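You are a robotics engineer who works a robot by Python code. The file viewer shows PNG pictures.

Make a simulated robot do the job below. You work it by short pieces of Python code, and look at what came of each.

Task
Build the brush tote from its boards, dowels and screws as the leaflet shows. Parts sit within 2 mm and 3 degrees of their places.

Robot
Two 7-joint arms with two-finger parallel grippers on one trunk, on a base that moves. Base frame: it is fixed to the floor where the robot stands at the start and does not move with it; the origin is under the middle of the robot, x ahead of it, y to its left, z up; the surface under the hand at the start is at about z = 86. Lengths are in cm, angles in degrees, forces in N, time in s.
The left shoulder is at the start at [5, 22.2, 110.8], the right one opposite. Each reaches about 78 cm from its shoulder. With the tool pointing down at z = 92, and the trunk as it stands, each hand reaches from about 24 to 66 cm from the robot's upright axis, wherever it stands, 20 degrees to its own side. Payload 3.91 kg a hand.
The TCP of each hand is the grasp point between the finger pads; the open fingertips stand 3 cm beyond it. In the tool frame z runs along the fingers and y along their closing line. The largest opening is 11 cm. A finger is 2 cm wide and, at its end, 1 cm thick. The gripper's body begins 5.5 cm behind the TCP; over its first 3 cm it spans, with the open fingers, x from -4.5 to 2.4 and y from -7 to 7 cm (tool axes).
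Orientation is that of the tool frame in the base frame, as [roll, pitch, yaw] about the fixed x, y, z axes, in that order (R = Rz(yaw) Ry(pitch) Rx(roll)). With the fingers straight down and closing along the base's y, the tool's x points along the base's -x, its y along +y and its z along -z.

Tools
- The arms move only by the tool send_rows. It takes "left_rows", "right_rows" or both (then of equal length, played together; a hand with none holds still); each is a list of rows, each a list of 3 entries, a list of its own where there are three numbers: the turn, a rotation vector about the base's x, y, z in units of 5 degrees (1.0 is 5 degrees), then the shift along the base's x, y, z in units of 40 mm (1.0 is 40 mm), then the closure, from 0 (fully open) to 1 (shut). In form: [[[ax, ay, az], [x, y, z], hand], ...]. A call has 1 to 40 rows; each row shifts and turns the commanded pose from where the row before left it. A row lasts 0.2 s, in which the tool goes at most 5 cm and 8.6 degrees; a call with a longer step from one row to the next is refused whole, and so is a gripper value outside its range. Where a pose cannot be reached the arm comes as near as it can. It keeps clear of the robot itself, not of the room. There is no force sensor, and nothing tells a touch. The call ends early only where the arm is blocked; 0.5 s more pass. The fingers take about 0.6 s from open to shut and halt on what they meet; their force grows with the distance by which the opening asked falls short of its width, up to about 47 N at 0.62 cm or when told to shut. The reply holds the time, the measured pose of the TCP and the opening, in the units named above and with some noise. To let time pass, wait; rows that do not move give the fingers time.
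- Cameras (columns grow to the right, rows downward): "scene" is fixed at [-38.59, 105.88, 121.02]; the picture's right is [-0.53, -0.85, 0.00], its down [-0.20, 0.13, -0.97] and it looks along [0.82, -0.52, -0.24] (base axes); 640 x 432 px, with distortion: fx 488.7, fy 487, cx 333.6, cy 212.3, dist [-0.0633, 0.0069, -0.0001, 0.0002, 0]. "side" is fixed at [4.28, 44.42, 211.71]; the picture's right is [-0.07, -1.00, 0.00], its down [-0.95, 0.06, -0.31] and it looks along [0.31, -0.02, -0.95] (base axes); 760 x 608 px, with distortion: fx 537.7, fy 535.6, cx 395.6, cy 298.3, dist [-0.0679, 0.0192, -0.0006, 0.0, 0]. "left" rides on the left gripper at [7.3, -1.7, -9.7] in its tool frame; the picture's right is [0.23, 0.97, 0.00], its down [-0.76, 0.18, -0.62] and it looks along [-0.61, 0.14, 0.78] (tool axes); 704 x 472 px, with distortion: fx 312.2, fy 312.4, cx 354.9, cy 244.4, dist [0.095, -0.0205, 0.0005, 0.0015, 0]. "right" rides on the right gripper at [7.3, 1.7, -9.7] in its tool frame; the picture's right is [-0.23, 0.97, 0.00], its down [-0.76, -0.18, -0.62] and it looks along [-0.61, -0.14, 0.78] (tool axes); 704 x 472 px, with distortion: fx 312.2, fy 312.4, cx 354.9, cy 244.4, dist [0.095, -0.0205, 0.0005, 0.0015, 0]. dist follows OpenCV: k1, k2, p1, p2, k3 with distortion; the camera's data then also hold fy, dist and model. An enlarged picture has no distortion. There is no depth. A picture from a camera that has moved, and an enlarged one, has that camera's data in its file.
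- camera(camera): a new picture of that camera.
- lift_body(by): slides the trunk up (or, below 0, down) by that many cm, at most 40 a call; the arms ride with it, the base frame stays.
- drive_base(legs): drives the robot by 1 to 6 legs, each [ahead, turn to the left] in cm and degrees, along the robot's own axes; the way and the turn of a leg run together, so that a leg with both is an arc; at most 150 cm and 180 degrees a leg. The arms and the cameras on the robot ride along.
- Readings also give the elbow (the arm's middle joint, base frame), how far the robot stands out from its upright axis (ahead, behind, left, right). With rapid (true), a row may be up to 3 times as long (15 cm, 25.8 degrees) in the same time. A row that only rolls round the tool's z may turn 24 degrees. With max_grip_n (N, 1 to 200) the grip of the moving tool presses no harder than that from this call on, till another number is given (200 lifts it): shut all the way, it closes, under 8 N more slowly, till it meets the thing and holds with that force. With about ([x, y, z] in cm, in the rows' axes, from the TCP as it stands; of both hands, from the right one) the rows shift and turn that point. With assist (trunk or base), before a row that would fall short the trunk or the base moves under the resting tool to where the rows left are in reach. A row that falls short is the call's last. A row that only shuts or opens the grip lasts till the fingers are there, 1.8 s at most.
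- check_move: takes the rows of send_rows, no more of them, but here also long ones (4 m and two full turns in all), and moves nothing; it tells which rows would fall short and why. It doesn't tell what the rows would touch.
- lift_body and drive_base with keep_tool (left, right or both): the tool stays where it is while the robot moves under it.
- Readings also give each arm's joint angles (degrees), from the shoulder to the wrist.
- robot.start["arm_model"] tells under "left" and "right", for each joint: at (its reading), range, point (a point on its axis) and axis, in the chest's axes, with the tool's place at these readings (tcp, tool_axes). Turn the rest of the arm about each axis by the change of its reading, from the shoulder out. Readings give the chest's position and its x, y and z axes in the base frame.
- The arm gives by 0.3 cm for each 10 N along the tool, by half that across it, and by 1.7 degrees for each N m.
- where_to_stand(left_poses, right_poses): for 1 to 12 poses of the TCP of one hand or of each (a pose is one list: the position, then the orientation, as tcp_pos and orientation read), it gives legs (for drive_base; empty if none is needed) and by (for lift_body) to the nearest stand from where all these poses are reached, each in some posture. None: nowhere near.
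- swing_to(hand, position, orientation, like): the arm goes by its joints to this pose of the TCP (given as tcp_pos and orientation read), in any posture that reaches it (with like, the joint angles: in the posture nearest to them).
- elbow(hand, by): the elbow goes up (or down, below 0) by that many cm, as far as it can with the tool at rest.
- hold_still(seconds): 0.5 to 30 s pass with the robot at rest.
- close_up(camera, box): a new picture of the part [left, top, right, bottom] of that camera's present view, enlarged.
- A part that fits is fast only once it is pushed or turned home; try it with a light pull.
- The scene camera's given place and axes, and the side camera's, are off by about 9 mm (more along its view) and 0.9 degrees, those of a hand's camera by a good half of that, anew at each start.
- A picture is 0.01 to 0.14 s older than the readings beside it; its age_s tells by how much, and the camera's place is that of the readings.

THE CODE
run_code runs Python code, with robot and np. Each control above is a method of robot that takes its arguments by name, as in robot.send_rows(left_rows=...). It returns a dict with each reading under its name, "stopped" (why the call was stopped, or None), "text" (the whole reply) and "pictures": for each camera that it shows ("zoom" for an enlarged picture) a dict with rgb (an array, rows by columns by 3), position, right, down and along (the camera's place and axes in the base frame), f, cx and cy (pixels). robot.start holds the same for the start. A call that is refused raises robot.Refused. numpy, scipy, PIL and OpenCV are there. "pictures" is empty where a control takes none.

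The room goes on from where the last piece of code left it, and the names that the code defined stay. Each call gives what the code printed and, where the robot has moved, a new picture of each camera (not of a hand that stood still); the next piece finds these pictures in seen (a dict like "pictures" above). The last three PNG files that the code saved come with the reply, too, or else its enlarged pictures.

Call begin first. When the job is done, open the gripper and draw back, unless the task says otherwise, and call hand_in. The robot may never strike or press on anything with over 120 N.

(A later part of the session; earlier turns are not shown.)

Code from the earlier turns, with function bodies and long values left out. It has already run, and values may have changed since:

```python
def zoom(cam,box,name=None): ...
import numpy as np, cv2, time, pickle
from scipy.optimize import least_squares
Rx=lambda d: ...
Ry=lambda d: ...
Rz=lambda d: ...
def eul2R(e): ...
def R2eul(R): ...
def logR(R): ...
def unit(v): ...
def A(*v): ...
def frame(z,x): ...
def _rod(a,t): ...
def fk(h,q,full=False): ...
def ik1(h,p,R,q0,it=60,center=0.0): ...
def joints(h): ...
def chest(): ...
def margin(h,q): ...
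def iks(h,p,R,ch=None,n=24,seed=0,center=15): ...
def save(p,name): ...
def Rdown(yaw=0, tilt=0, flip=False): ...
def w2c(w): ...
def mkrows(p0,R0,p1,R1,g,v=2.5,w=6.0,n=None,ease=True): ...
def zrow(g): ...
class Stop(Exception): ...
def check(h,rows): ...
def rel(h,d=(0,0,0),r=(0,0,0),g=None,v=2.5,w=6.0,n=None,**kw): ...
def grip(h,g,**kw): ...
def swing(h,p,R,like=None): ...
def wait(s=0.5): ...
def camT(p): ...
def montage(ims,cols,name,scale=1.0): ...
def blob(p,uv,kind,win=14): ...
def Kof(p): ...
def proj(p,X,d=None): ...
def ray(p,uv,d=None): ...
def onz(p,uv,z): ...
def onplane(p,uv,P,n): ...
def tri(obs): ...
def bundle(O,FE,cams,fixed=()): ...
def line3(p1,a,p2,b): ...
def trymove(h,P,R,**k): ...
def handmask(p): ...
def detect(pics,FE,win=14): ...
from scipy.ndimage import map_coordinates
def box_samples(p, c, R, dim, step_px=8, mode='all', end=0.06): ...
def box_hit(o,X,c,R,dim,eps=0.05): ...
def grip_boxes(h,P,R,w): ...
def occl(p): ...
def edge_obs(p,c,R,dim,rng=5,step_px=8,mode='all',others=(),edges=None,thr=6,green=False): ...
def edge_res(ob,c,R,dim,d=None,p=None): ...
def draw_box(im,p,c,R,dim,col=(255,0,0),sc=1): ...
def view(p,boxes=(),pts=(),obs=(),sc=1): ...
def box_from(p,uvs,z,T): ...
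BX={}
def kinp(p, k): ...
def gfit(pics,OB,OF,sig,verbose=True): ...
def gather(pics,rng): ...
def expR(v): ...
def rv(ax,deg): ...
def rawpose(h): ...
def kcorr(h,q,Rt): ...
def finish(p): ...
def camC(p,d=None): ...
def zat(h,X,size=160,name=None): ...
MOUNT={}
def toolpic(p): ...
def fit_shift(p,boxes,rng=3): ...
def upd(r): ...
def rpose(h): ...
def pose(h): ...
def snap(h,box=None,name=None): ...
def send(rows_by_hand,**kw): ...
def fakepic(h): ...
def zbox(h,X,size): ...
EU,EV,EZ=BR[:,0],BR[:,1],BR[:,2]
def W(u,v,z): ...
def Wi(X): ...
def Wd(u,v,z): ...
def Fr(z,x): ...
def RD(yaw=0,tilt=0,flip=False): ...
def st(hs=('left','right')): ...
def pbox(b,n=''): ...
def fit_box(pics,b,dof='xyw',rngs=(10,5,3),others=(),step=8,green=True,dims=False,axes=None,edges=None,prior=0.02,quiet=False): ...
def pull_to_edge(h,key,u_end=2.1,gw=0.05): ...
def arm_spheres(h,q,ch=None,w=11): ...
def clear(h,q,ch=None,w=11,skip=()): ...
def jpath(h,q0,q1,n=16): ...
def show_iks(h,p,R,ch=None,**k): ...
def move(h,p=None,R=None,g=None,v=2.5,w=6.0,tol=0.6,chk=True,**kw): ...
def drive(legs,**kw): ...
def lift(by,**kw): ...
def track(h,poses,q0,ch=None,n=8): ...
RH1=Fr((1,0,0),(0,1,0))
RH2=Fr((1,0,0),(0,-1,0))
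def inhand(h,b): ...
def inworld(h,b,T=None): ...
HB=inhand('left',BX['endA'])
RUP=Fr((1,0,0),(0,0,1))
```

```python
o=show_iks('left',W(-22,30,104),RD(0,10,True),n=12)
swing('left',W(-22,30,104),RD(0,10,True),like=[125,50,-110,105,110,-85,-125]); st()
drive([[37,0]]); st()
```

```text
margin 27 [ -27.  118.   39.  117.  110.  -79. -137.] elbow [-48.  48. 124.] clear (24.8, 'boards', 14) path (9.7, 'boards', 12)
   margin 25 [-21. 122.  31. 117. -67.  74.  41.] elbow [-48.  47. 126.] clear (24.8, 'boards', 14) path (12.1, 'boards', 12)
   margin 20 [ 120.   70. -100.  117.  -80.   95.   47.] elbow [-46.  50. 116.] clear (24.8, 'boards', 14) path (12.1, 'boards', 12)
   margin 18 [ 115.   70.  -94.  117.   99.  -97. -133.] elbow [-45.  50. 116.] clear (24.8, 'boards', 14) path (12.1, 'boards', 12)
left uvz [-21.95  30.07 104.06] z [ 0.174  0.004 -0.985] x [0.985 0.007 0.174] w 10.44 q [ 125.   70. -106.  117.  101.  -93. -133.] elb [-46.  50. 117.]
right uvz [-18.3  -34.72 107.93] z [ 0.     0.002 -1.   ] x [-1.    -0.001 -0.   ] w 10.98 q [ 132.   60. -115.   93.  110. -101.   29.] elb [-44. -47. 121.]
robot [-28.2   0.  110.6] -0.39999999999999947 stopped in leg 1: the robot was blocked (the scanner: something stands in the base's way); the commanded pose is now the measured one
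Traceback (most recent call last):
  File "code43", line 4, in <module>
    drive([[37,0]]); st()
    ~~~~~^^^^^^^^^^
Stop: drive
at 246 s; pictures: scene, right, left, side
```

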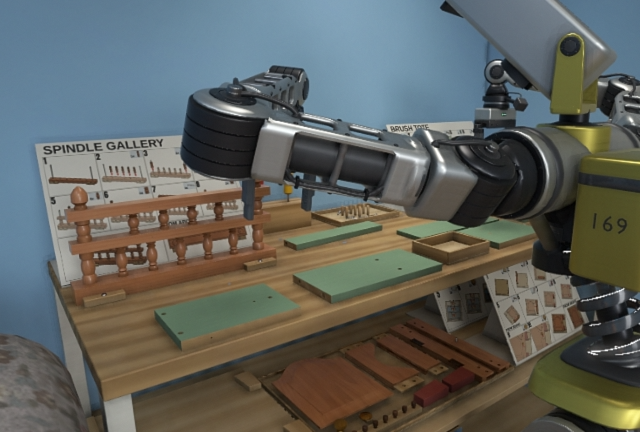

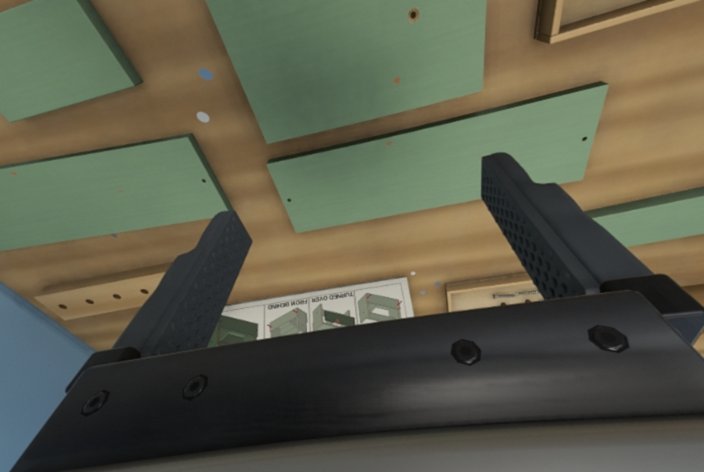

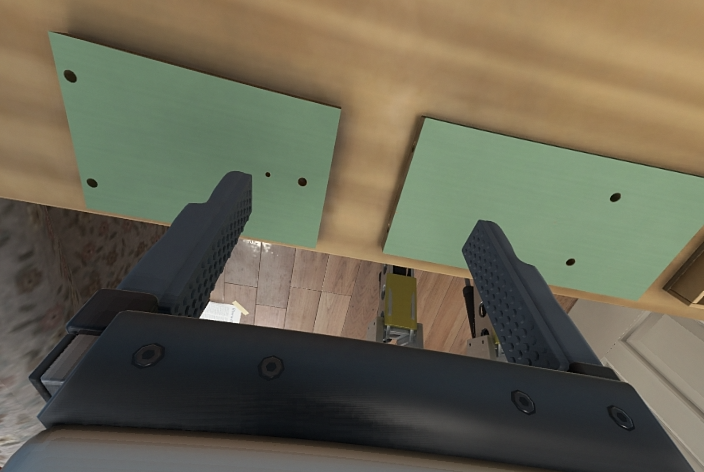

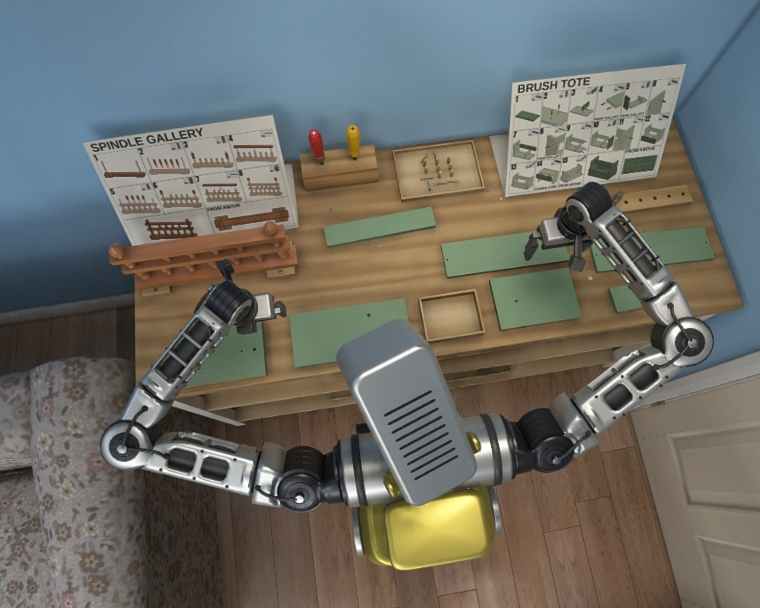

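```python
lib10 = r'''
from scipy.ndimage import gaussian_filter1d
def fit_hole(p,c,n,r0,span=0.6,iters=3,N=48,mode='green',quiet=True):
    # circle of a hole's mouth on the plane (c,n); returns centre, radius, residual, share of rays used
    n=unit(n); e1=unit(np.cross(n,[0.3,0.5,0.81])); e2=np.cross(n,e1); c=np.array(c,float); im=np.asarray(p['rgb']).astype(np.float32)
    th=np.linspace(0,2*np.pi,N,endpoint=False); Dv=np.cos(th)[:,None]*e1+np.sin(th)[:,None]*e2; r=r0
    for it in range(iters):
        sp=span if it==0 else 0.35; s=np.linspace(r*(1-sp),r*(1+sp),61); X=c+s[None,:,None]*Dv[:,None,:]; uv=proj(p,X.reshape(-1,3)).reshape(N,-1,2)
        pr=np.stack([map_coordinates(im[...,k],[uv[...,1],uv[...,0]],order=1,mode='nearest') for k in range(3)],-1)
        f=pr[...,1]-0.9*pr[...,0] if mode=='green' else pr.sum(2)/3
        g=gaussian_filter1d(f,2,axis=1,order=1,mode='nearest'); i=g.argmax(1); m=g.max(1); ok=(i>1)&(i<59)&(m>0.3*np.median(m))
        if ok.sum()<8: return None
        Q=np.c_[np.cos(th),np.sin(th)][ok]*s[i[ok]][:,None]
        z=least_squares(lambda x:np.linalg.norm(Q-x[:2],axis=1)-x[2],[0,0,r],loss='cauchy',f_scale=0.015)
        c=c+z.x[0]*e1+z.x[1]*e2; r=z.x[2]
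    return c,r,float(np.median(abs(z.fun))),float((abs(z.fun)<0.025).sum()/N)
def circ(c,n,r,N=24):
    n=unit(n); e1=unit(np.cross(n,[0.3,0.5,0.81])); e2=np.cross(n,e1); th=np.linspace(0,2*np.pi,N,endpoint=False)
    return c+r*(np.cos(th)[:,None]*e1+np.sin(th)[:,None]*e2)
def dots(im,p,X,col=(255,0,255),sc=1):
    for uv in (proj(p,X)+0.5)*sc-0.5:
        if 0<=uv[0]<im.shape[1]-1 and 0<=uv[1]<im.shape[0]-1: im[int(round(uv[1])),int(round(uv[0]))]=col
    return im
def loc(b,X): return (np.array(X)-b[0])@b[1]
def glob(b,x): return b[0]+np.array(x,float)@b[1].T
'''
open('lib10.py','w').write(lib10); exec(lib10)
move('left',W(12,42,101),RD(0,25,True),v=3); wait(); p1=snap('left')
ZT=86.15
eA=[W(7.9,42,ZT+0.8),Rz(4.6-90),A(20,13,1.6)]
z1=zat('left',glob(eA,(-9,0,.8)),300); z2=zat('left',glob(eA,(7,0,.8)),300)
eA,ob=fit_box([p1,z1,z2],eA,dof='xyzw',dims=False); pbox(eA)
montage([view(p1,[eA]),view(z1,[eA]),view(z2,[eA])],2,'a.png')
```

```text
fit n=266 med 0.23 px, inl 1.00
 c [ 7.84 41.55 86.32] X [-0.002 -1.     0.   ] Y [ 1.    -0.002  0.   ] Z [0. 0. 1.] [20.  13.   1.6]
at 248 s; pictures: scene, left, side, a.png
```

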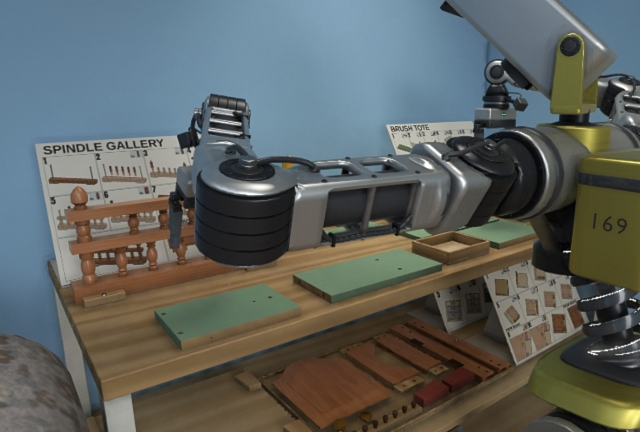

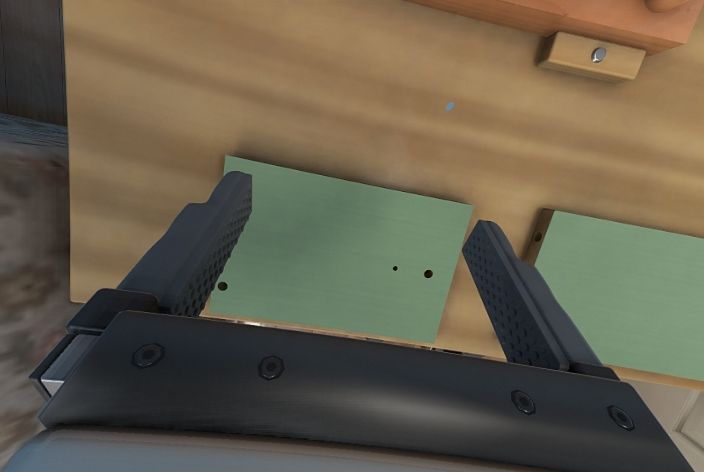

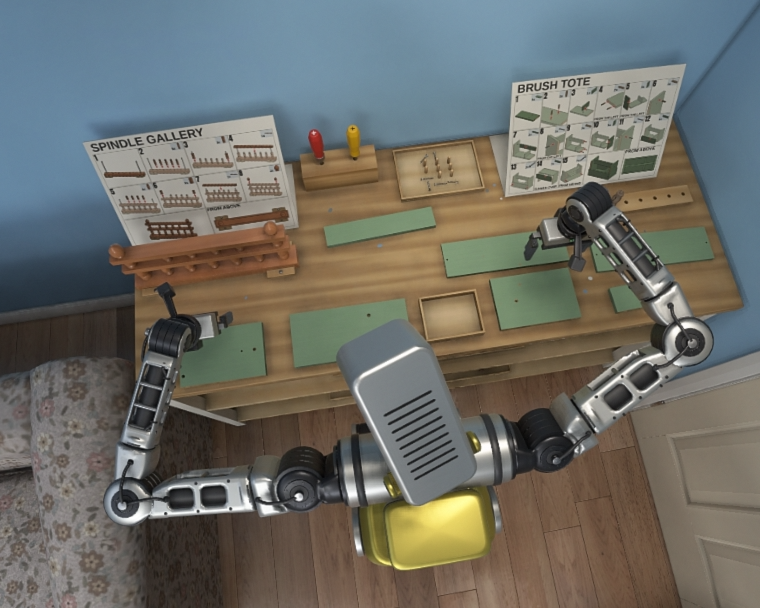

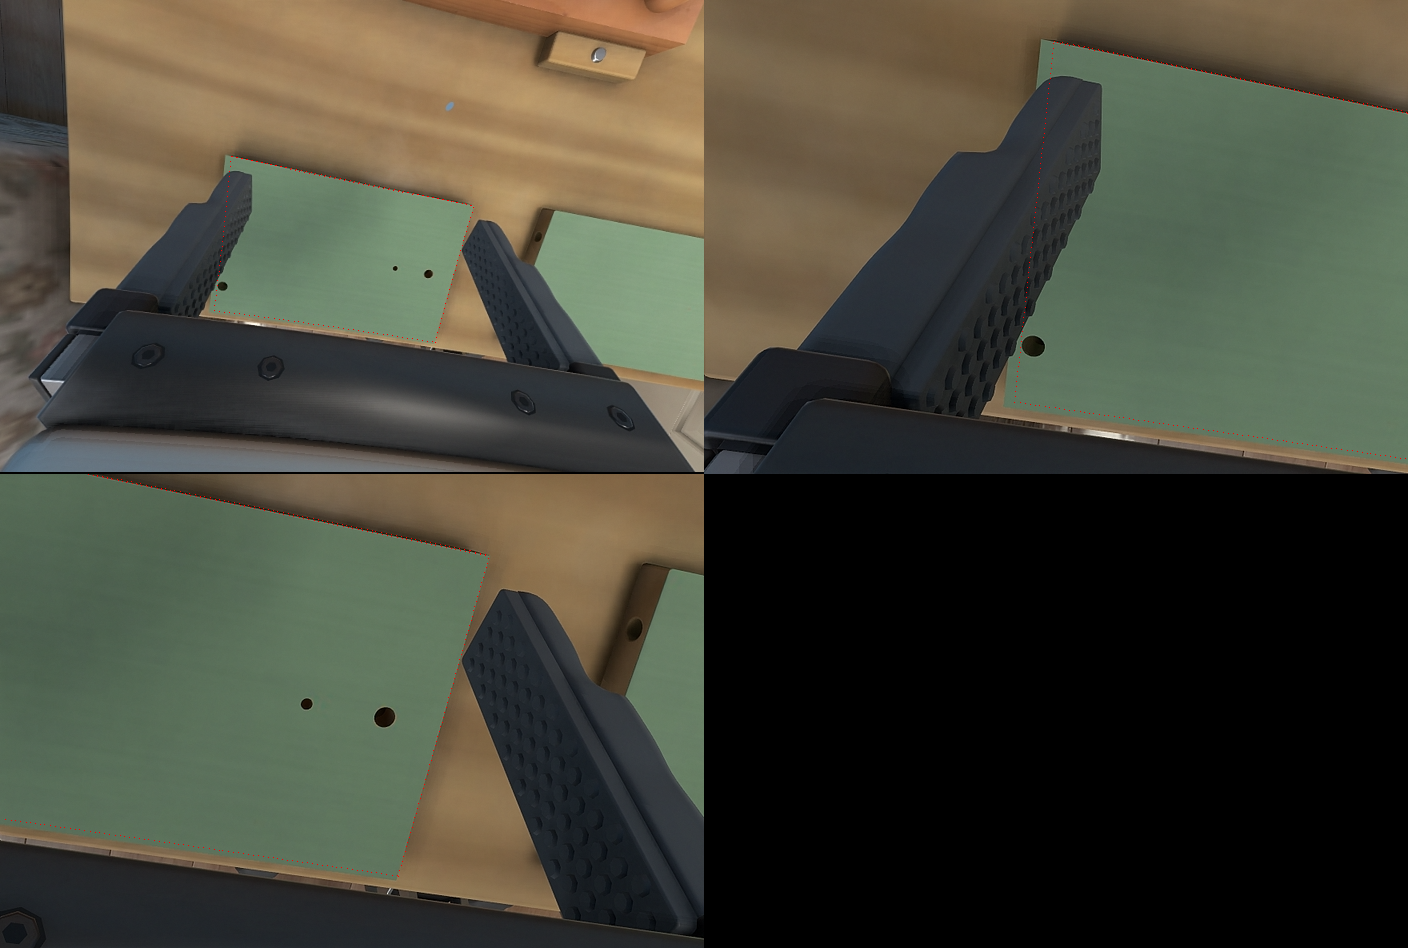

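```python
def look_pose(h,X,R,dist,px=(355,120)):
    mo,mR=MOUNT[h]; d=R@mR@unit([(px[0]-354.9)/312.2,(px[1]-244.4)/312.4,1]); return np.array(X)-d*dist-R@mo
def look(h,X,R,dist,px=(355,120),**k):
    move(h,look_pose(h,X,R,dist,px),R,**{**dict(v=3,w=8),**k}); wait(); return snap(h)
eA=[W(7.9,41.8,ZT+0.8),Rz(4.6-90),A(20,13,1.6)]
p1=look('left',glob(eA,(0,0,.8)),RD(-10,20,True),24)
z1=zat('left',glob(eA,(-8,0,.8)),300); z2=zat('left',glob(eA,(7,0,.8)),300)
eA,ob=fit_box([p1,z1,z2],eA,dof='xyzw'); pbox(eA)
e2,ob=fit_box([p1,z1,z2],eA,dof='xyzrpw',rngs=(3,)); pbox(e2)
for z,x,r in((z1,(-9.2,4.2),.4),(z1,(-9.2,-4.2),.4),(z2,(7.9,0),.4),(z2,(5.0,0),.22)):
    c=glob(eA,(*x,.8)); uv=blob(z,proj(z,c)[0],'dark',35); c=onplane(z,uv,c,EZ)[0]
    f=fit_hole(z,c,EZ,r); print(loc(eA,f[0]),f[1:])
montage([view(p1,[eA]),view(z1,[eA]),view(z2,[eA])],2,'a.png')
BX['endA']=eA
```

```text
fit n=275 med 0.16 px, inl 1.00
 c [ 7.89 41.84 86.94] X [-0.003 -1.     0.   ] Y [ 1.    -0.003  0.   ] Z [0. 0. 1.] [20.  13.   1.6]
  fit n=275 med 0.09 px, inl 1.00
 c [ 7.88 41.84 86.93] X [-0.002 -1.     0.001] Y [ 1.    -0.002  0.01 ] Z [-0.01   0.001  1.   ] [20.  13.   1.6]
[-9.186  4.001  0.8  ] (np.float64(0.3948613908606731), 0.0009555938942361897, 1.0)
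[-9.171 -4.01   0.8  ] (np.float64(0.391872966117301), 0.0023186288757258144, 0.5833333333333334)
[ 7.8   -0.021  0.8  ] (np.float64(0.39445432811610703), 0.003864310428845802, 1.0)
[ 4.812 -0.019  0.8  ] (np.float64(0.21477329321158292), 0.002721618829208128, 1.0)
at 250 s; pictures: scene, left, side, a.png
```

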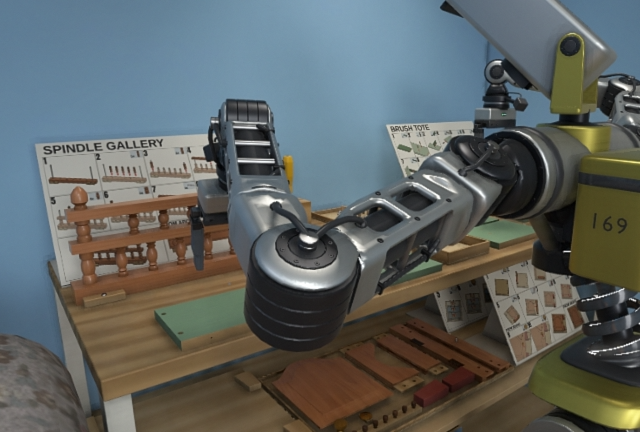

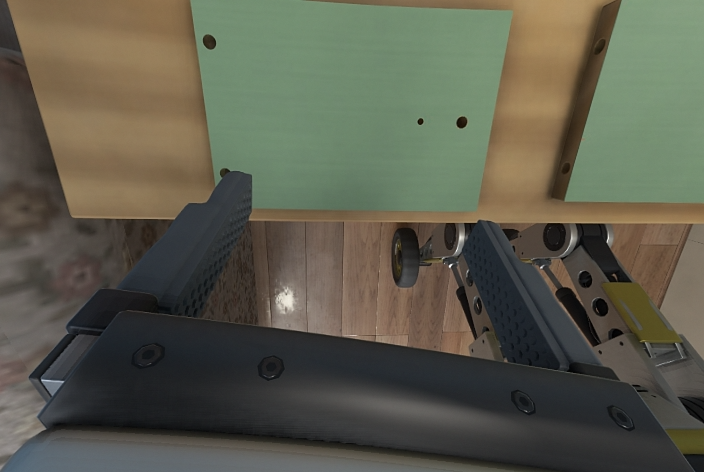

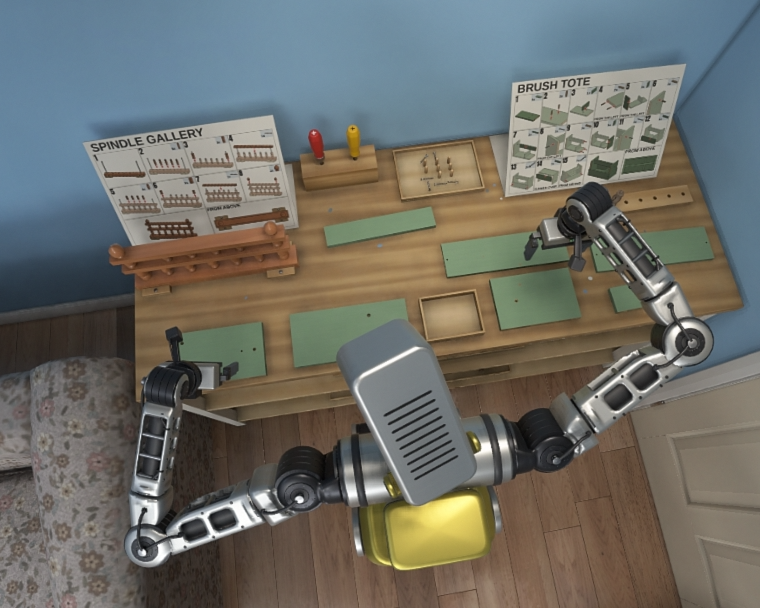

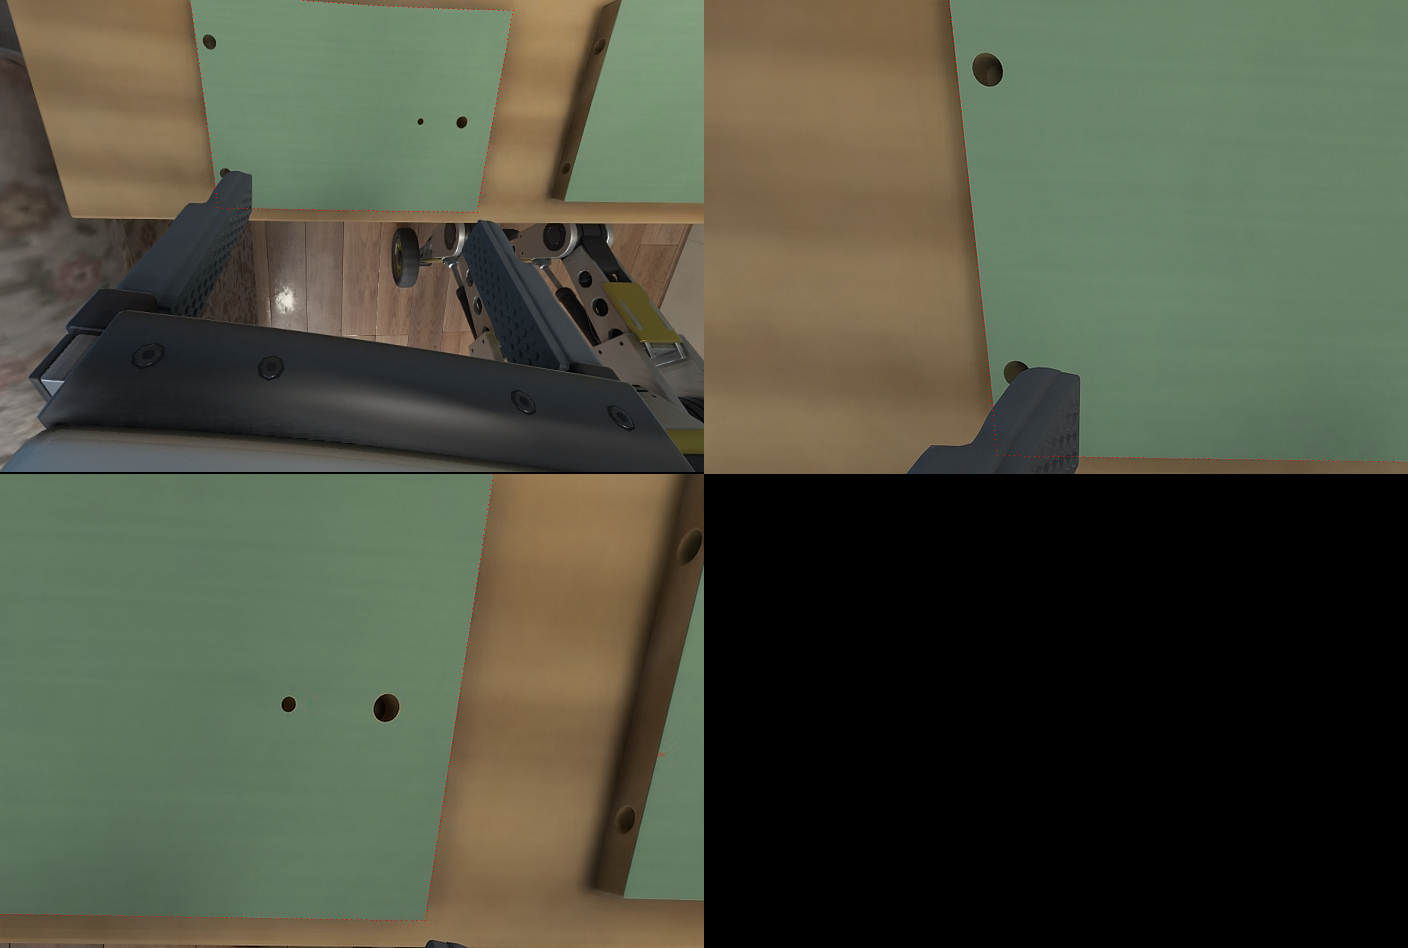

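```python
bs=[W(8.5,11,ZT+0.8),Rz(4.6-90),A(28,13,1.6)]
p1=look('left',glob(bs,(0,0,.8)),RD(-10,20,True),28); st('left')
z1=zat('left',glob(bs,(4.5,0,.8)),300)
bs,ob=fit_box([p1,z1],bs,dof='xyzw'); pbox(bs); BX['base']=bs
for z,x,r in((z1,(4.5,3.4),.4),(z1,(4.5,-3.4),.4)):
    c=glob(bs,(*x,.8)); uv=blob(z,proj(z,c)[0],'dark',45); c=onplane(z,uv,c,EZ)[0]
    f=fit_hole(z,c,EZ,r); print(loc(bs,f[0]),f[1:])
montage([view(p1,[bs]),view(z1,[bs])],2,'a.png')
pr=snap('right')
pr=look('right',glob(bs,(14,0,0)),RD(90,10),26,px=(355,150)); z2=zat('right',glob(bs,(14,0,0)),220)
save(view(z2,[bs],pts=glob(bs,[(14,4,0),(14,-4,0)])),'b.png')
```

```text
Traceback (most recent call last):
  File "code46", line 3, in <module>
    p1=look('left',glob(bs,(0,0,.8)),RD(-10,20,True),28); st('left')
  File "code45", line 5, in look
    move(h,look_pose(h,X,R,dist,px),R,**{**dict(v=3,w=8),**k}); wait(); return snap(h)
    ~~~~^^^^^^^^^^^^^^^^^^^^^^^^^^^^^^^^^^^^^^^^^^^^^^^^^^^^^^
Stop: not moved: left hand would fall short: row 7 (row 7: joint 4 at its end (1 is at the shoulder); short by 1.0 cm and 0.0 degrees; another posture of the arm reaches the last pose; with assist the robot looks for a place from which the rows are in reach)
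at 250 s; pictures: scene, side
```

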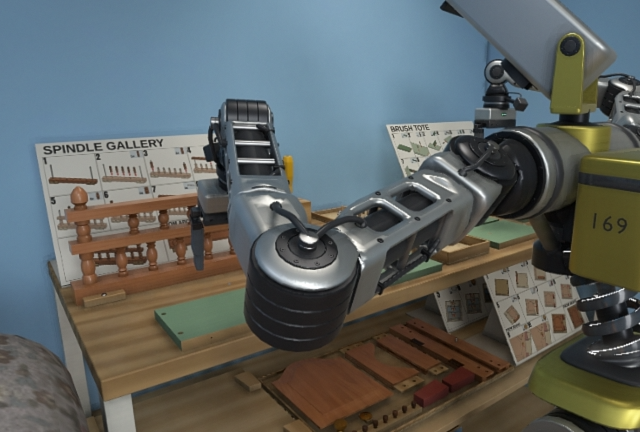

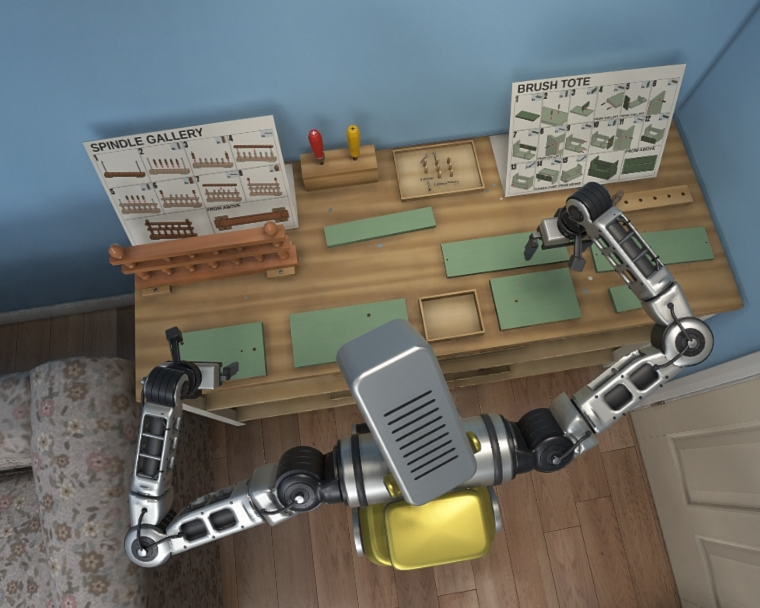

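```python
move('left',W(8,40,104),RD(-10,15,True),v=3)
drive([[-1,0],[0,45]]); st()
```

```text
robot [-29.3   0.1 110.7] 44.5 None
left uvz [-31.78  54.14 104.03] z [ 0.208  0.141 -0.968] x [0.795 0.553 0.251] w 10.44 q [ 124.   90. -100.  116.   97.  -97. -163.] elb [-61.  42. 112.]
right uvz [ 25.87   5.52 107.92] z [ 0.003 -0.    -1.   ] x [-0.709 -0.706 -0.002] w 10.98 q [ 132.   60. -115.   93.  110. -101.   29.] elb [ 16. -21. 121.]
at 255 s; pictures: scene, right, left, side
```

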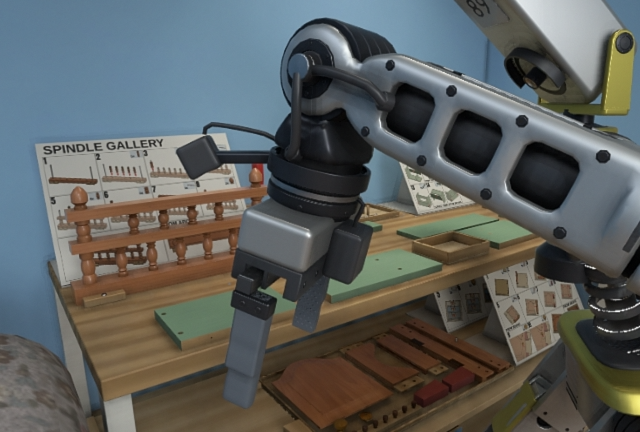

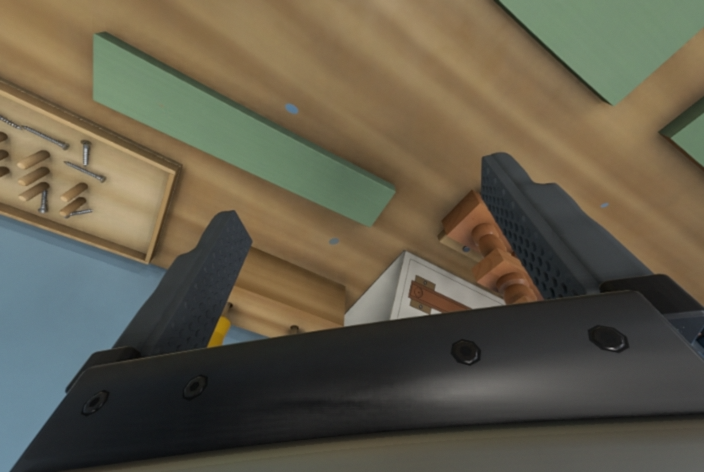

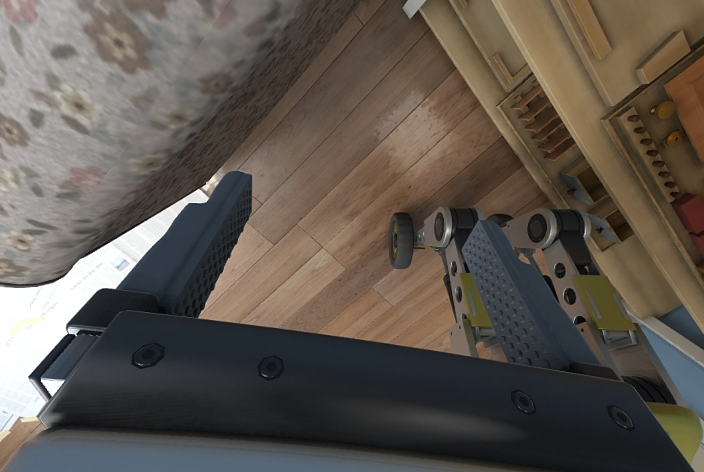

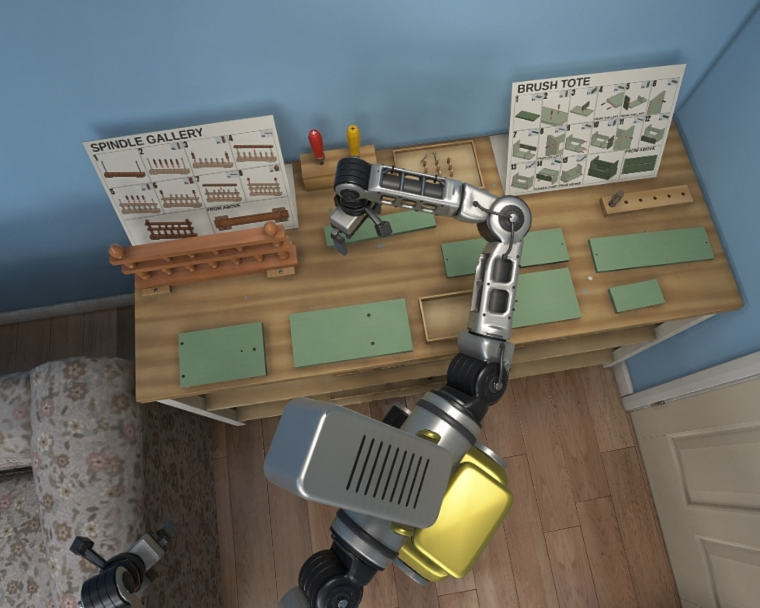

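```python
T0=W(50,-15,87.5)
p1=look('right',T0,RD(0,0),24,px=(355,130)); st('right'); z1=zat('right',T0,260,'a.png')
for tilt in(15,25,35):
    print(tilt); show_iks('right',W(50,-15,91.5),RD(0,tilt),n=6)
```

```text
Traceback (most recent call last):
  File "code48", line 3, in <module>
    p1=look('right',T0,RD(0,0),24,px=(355,130)); st('right'); z1=zat('right',T0,260,'a.png')
  File "code45", line 5, in look
    move(h,look_pose(h,X,R,dist,px),R,**{**dict(v=3,w=8),**k}); wait(); return snap(h)
    ~~~~^^^^^^^^^^^^^^^^^^^^^^^^^^^^^^^^^^^^^^^^^^^^^^^^^^^^^^
Stop: not moved: right hand would fall short: row 11, 12 (row 11: the arm is stretched; short by 1.4 cm and 2.0 degrees; no clear posture reaches the last pose from here; it does with the base 20.0 cm ahead and 0.0 to the left; it does with the tool turned by [2.0, -30.0, 0.0] degrees about the base axes; with assist the robot looks for a place from which the rows are in reach)
at 255 s; pictures: scene, side
```

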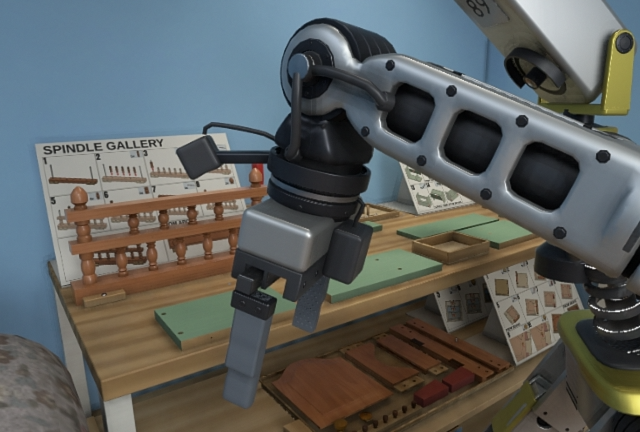

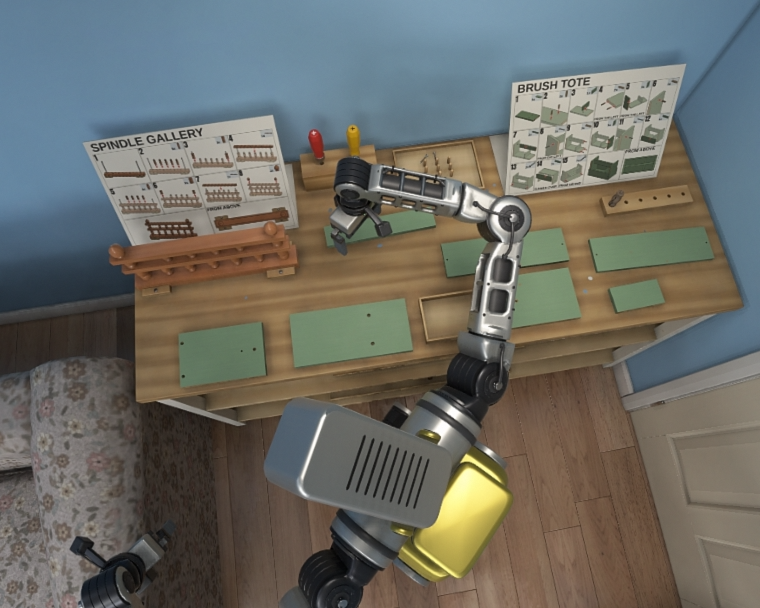

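```python
move('right',W(42,-15,99),RD(0,0),v=3,w=8); wait(); st('right'); p1=snap('right'); z1=zat('right',T0,220,'a.png')
move('right',W(44,-20,99),RD(70,0),v=3,w=8); wait(); st('right'); p2=snap('right'); z2=zat('right',T0,220,'b.png')
for tilt in(15,25,35):
    print(tilt); show_iks('right',W(50,-15,91.5),RD(0,tilt),n=6)
```

```text
right uvz [ 42.05 -15.01  99.  ] z [-0.005  0.002 -1.   ] x [-1.     0.     0.005] w 10.98 q [ 126.   74. -125.   59.   98.  -95.   27.] elb [ 16. -27. 115.]
right uvz [ 43.8  -20.25  98.9 ] z [-0.002 -0.001 -1.   ] x [-0.345 -0.938  0.001] w 10.98 q [ 123.   74. -123.   48.   97.  -96.  -54.] elb [ 16. -26. 115.]
15
   margin 43 [ 94.  24.  98.  48. -92. -72. -28.] elbow [ 19.  -4. 112.] clear (-1.0, 'tray', 14) path (-1.0, 'tray', 14)
   margin 40 [ 87.  71. -87.  48.  84. -75.  22.] elbow [ 18. -24. 110.] clear (-1.0, 'tray', 14) path (-1.0, 'tray', 14)
   margin 8 [-58. 119.  20.  48. 126. -58.  17.] elbow [ 18. -21. 117.] clear (-1.0, 'tray', 14) path (-5.0, 'leaf', 6)
   margin 3 [-62. 142. -34.  48.  19.  51. 169.] elbow [ 18. -11. 120.] clear (-1.0, 'tray', 12) path (-5.0, 'leaf', 6)
25
   margin 49 [ 85.  78. -87.  63.  77. -66.  32.] elbow [ 16. -27. 110.] clear (-0.9, 'tray', 14) path (-0.9, 'tray', 14)
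   margin 41 [ 97.  18. 104.  63. -87. -59. -40.] elbow [ 17.  -1. 114.] clear (-0.9, 'tray', 12) path (-1.3, 'leaf', 13)
   margin 1 [-56. 146. -37.  63.  26.  33. 162.] elbow [ 17. -10. 123.] clear (-0.9, 'tray', 12) path (-5.0, 'leaf', 6)
35
   margin 59 [ 82.  84. -88.  73.  68. -56.  42.] elbow [ 14. -29. 110.] clear (-0.7, 'tray', 14) path (-1.1, 'tray', 14)
   margin 35 [ 86.  12.  93.  73. -62. -61. -48.] elbow [ 16.   2. 109.] clear (-0.7, 'tray', 12) path (-0.7, 'tray', 12)
at 261 s; pictures: scene, right, side, a.png, b.png
```

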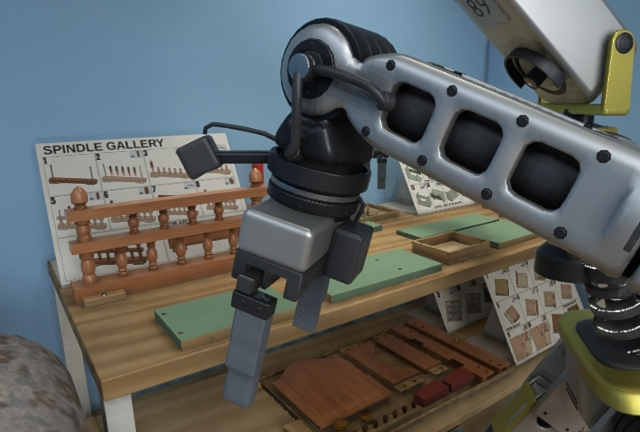

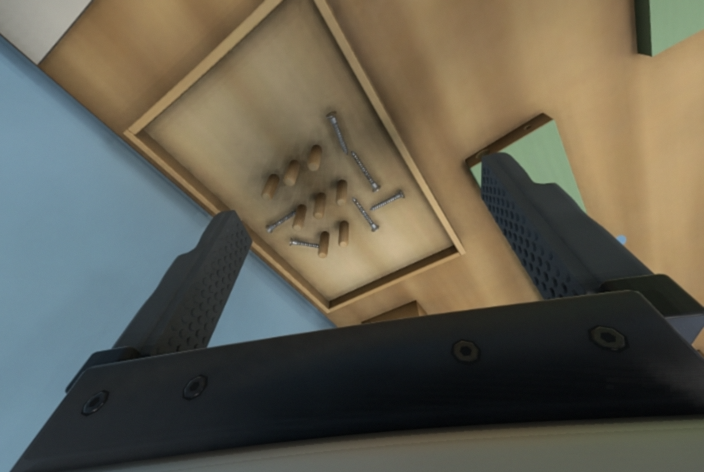

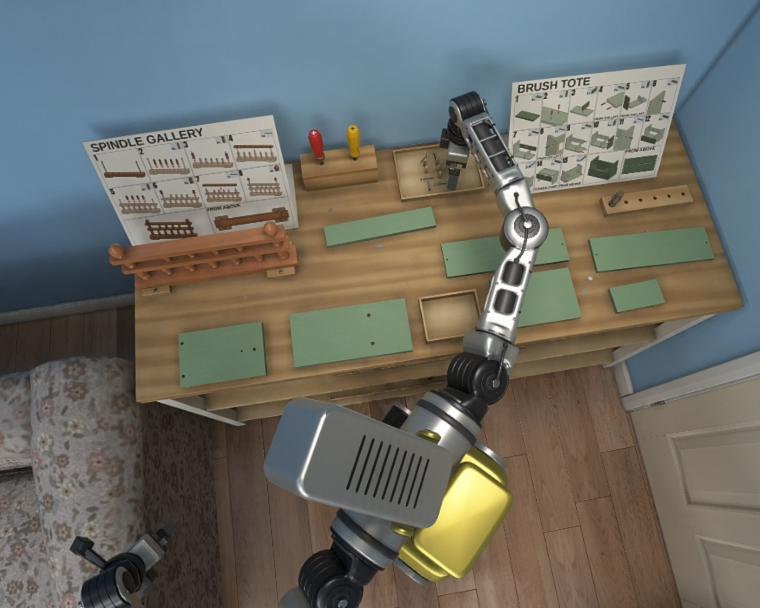

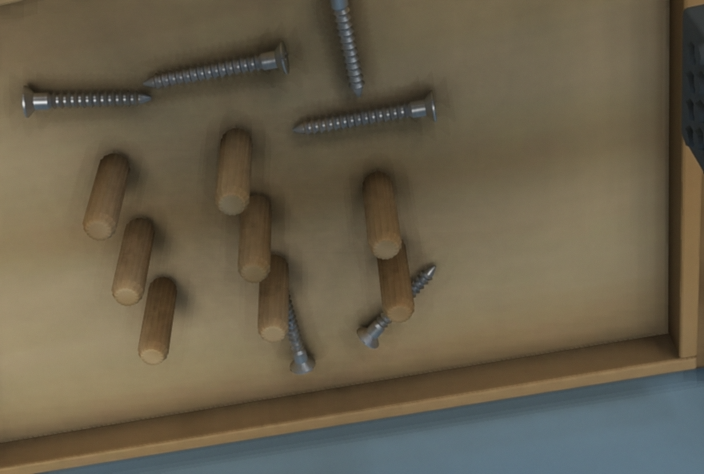

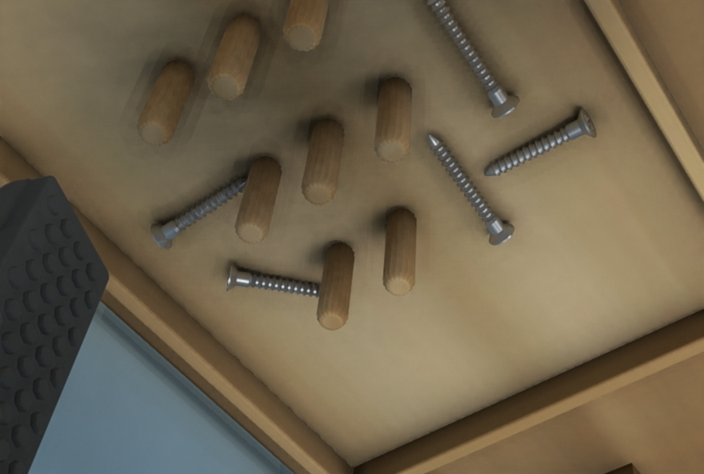

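```python
Da=[(98,227),(127,293),(152,353),(232,203),(254,270),(273,330),(385,248),(399,311)]
Db=[(301,38),(226,86),(154,131),(391,149),(318,192),(250,231),(398,284),(332,319)]
DOW=[]
for a,b_ in zip(Da,Db):
    X,e=tri([(z1,a),(z2,b_)]); DOW.append(X); print(Wi(X).round(2),e.round(3))
for n,a,b_ in[('head s2',(283,59),(506,106)),('head s3',(432,106),(502,235)),('tip s3',(292,129),(429,134)),('head s5',(301,367),(160,237)),('head s6',(369,338),(231,277)),('tip s4',(360,96),(485,174))]:
    X,e=tri([(z1,a),(z2,b_)]); print(n,Wi(X).round(2),e.round(3))
print('tray rim',Wi(tri([(p1,proj(p1,onz(z1,(690,362),88))[0]),(p2,(329,313))])[0]))
def cyl_pts(c0,c1,r):
    n=unit(c1-c0); return np.r_[circ(c0,n,r,40),circ(c1,n,r,40)]
im1=view(z1); im2=view(z2)
for X in DOW:
    for im,z in((im1,z1),(im2,z2)): dots(im,z,cyl_pts(X,X-A(0,0,3.0),0.4))
montage([im1,im2],2,'a.png')
```

```text
[ 46.91 -20.65  89.44] [0.046 0.046]
[ 48.96 -20.65  89.41] [0.071 0.071]
[ 51.03 -20.67  89.39] [0.08 0.08]
[ 46.95 -17.43  89.4 ] [0.09 0.09]
[ 49.   -17.42  89.38] [0.072 0.072]
[ 51.02 -17.42  89.36] [0.06 0.06]
[ 49.   -14.2   89.44] [0.085 0.085]
[ 51.04 -14.19  89.43] [0.074 0.074]
head s2 [ 44.84 -15.74  86.99] [0.094 0.094]
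head s3 [ 46.89 -12.5   87.  ] [0.064 0.064]
tip s3 [ 46.91 -15.98  86.68] [0.07 0.07]
head s5 [ 54.56 -17.47  87.03] [0.088 0.088]
head s6 [ 53.96 -15.33  86.93] [0.102 0.102]
tip s4 [ 46.39 -14.17  86.65] [0.089 0.089]
tray rim [56.084 -6.574 87.961]
at 261 s; pictures: a.png
```

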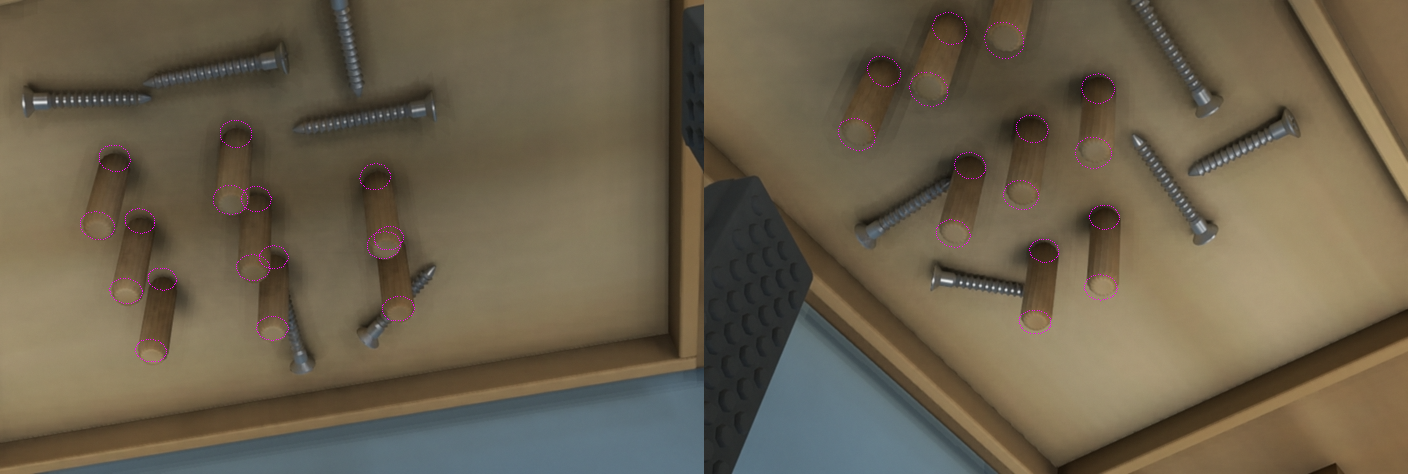

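```python
lib11 = r'''
def strip(p,a,b,half,ns=60,dt=0.008):
    o=p['o']; d=unit(b-a); n=unit(np.cross(d,(a+b)/2-o)); t=np.arange(-half,half+1e-9,dt); s=np.linspace(0,1,ns)
    X=a+s[:,None,None]*(b-a)+t[None,:,None]*n; uv=proj(p,X.reshape(-1,3)).reshape(ns,-1,2); im=np.asarray(p['rgb']).astype(np.float32)
    I=np.stack([map_coordinates(im[...,k],[uv[...,1],uv[...,0]],order=1,mode='nearest') for k in range(3)],-1)
    return I,t,n
def fit_cyl(p,a,b,r,rng=0.35,slope=0.12,rtol=0.12,chroma=2.0):
    # silhouette of a round pin seen between a and b; returns the shifted ends, the lateral direction, apparent radius, score
    a=np.array(a,float); b=np.array(b,float); L=np.linalg.norm(b-a); I,t,n=strip(p,a,b,r*(1+rtol)+rng+slope*L/2+0.05); dt=t[1]-t[0]
    pxcm=p['f']/np.linalg.norm((a+b)/2-p['o']); sg=max(1.2,0.9/pxcm/dt)
    I=gaussian_filter1d(I,1.0,axis=0); sm=I.sum(2,keepdims=True)+20
    F=np.concatenate([np.log(sm)*60,I/sm*300*chroma],2)
    g=np.linalg.norm(gaussian_filter1d(F,sg,axis=1,order=1),axis=2); g=np.sqrt(g); s=np.linspace(-.5,.5,len(I))*L; rows=np.arange(len(I))
    best=(-1,)
    def prof(m): return np.stack([np.interp(t+m*s[i],t,g[i]) for i in rows]).mean(0)
    offs=np.arange(-rng,rng,dt); rs=np.arange(r*(1-rtol),r*(1+rtol),dt/2)
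    for m in np.linspace(-slope,slope,25):
        P=prof(m); sc=np.interp(offs[:,None]-rs,t,P)+np.interp(offs[:,None]+rs,t,P); i,j=np.unravel_index(sc.argmax(),sc.shape)
        if sc[i,j]>best[0]: best=(sc[i,j],offs[i],m,rs[j],np.median(P))
    from scipy.optimize import minimize
    def f(x): return -sum(map_coordinates(g,[rows,(x[0]+x[1]*s+k*x[2]-t[0])/dt],order=3,mode='nearest',prefilter=False).mean() for k in(-1,1))
    x0=np.array(best[1:4]); z=minimize(f,x0,method='Nelder-Mead',options=dict(initial_simplex=np.r_[[x0],x0+np.diag([.008,.01,.006])],xatol=5e-4,fatol=1e-4)); o_,m,rr=z.x
    return dict(a=a+n*(o_-m*L/2),b=b+n*(o_+m*L/2),n=n,r=rr,off=o_,tilt=np.degrees(m),score=-z.fun/2/best[4],p=p)
def draw_cyl(im,f,col=(255,0,255)):
    for k in(-1,1): dots(im,f['p'],np.linspace(f['a'],f['b'],25)+k*f['r']*f['n'],col)
    return im
def cplane(f):
    n=unit(np.cross(f['a']-f['p']['o'],f['b']-f['p']['o'])); return n*np.sign(n@f['n']),f['p']['o']
def tipto(X,R): return np.array(X)-3*R[:,2]
'''
open('lib11.py','w').write(lib11); exec(lib11)
RDW=RD(0,15)
X=DOW[0].copy(); X[2]=89.45
move('right',tipto(X+A(0,0,5),RDW),RDW,g=w2c(2.2),v=3,w=8)
move('right',tipto(X+A(0,0,1.0),RDW),RDW,v=2); wait(); st('right')
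z=zat('right',X-A(0,0,1),118)
f=fit_cyl(z,X-A(0,0,2.6),X-A(0,0,0.4),0.4); print({k:v for k,v in f.items() if k!='p'})
im=draw_cyl(view(z),f); dots(im,z,cyl_pts(X,X-A(0,0,3),0.4),(0,255,0)); save(im,'a.png')
```

```text
right uvz [ 45.93 -20.74  93.41] z [ 0.259 -0.003 -0.966] x [-0.966  0.005 -0.259] w 2.23 q [ 116.   84. -118.   63.   87.  -76.   24.] elb [ 14. -30. 112.]
{'a': array([77.361, 23.138, 86.85 ]), 'b': array([77.36 , 23.137, 89.05 ]), 'n': array([ 0.09 ,  0.996, -0.   ]), 'r': np.float64(0.4053480114170566), 'off': np.float64(-0.039969585836210755), 'tilt': np.float64(-0.046558218866412975), 'score': np.float64(3.421654295951178)}
at 265 s; pictures: scene, right, side, a.png
```

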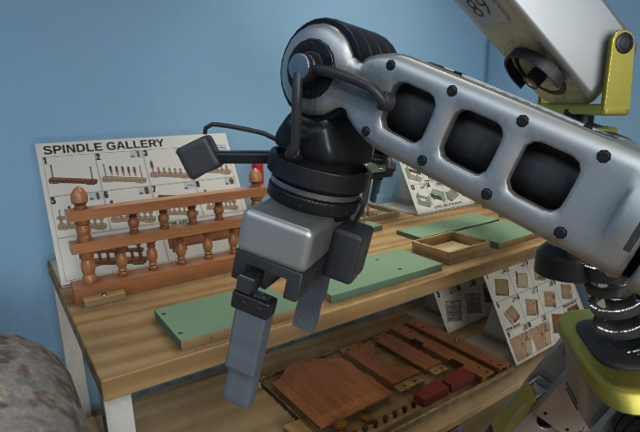

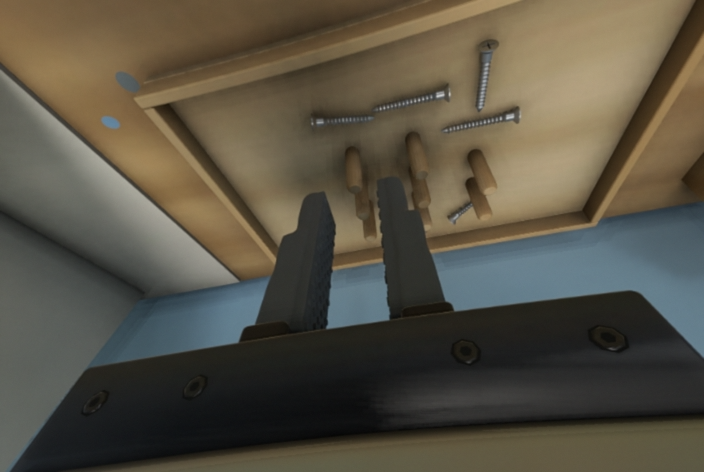

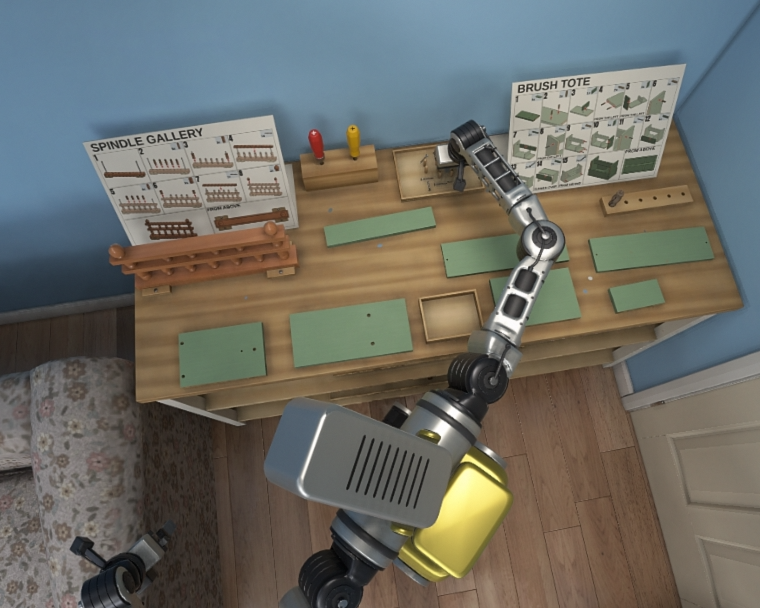

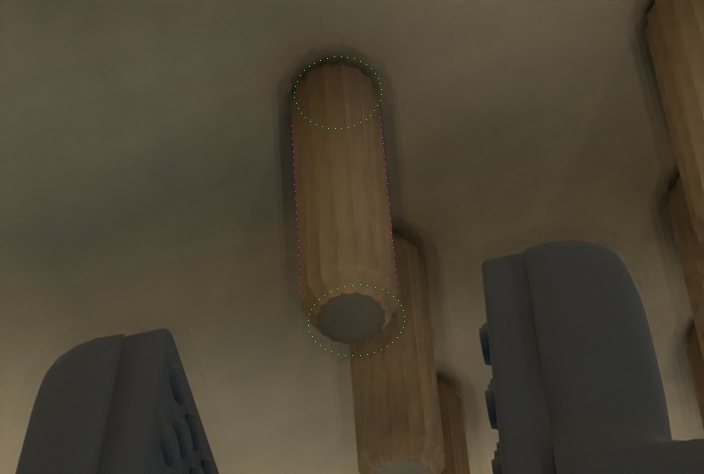

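```python
X=X+f['n']*f['off']
move('right',tipto(X-A(0,0,1.1),RDW),RDW,v=0.8); wait(); z=zat('right',X-A(0,0,1),118)
f=fit_cyl(z,X-A(0,0,2.6),X-A(0,0,1.0),0.4); P,R=pose('right'); print('dowel top in tool',R.T@(X+f['n']*f['off']-P),f['score'])
print(grip('right',1.0,max_grip_n=10)); print(grip('right',1.0,max_grip_n=200))
z2=zat('right',X-A(0,0,1),118)
P,R=pose('right'); DH=(R.T@(X-P),R.T@(X-A(0,0,3)-P)); print(DH)
rel('right',(0,0,5),v=1.5); wait(); P,R=pose('right'); z3=zat('right',P+R@DH[1],118)
im=view(z3); dots(im,z3,cyl_pts(P+R@DH[0],P+R@DH[1],0.4),(0,255,0)); montage([z,z2,im],2,'a.png')
```

```text
dowel top in tool [-0.257  0.037  1.902] 3.543289222919334
0.71
0.71
(array([-0.259,  0.059,  1.913]), array([0.516, 0.063, 4.811]))
at 270 s; pictures: scene, right, side, a.png
```

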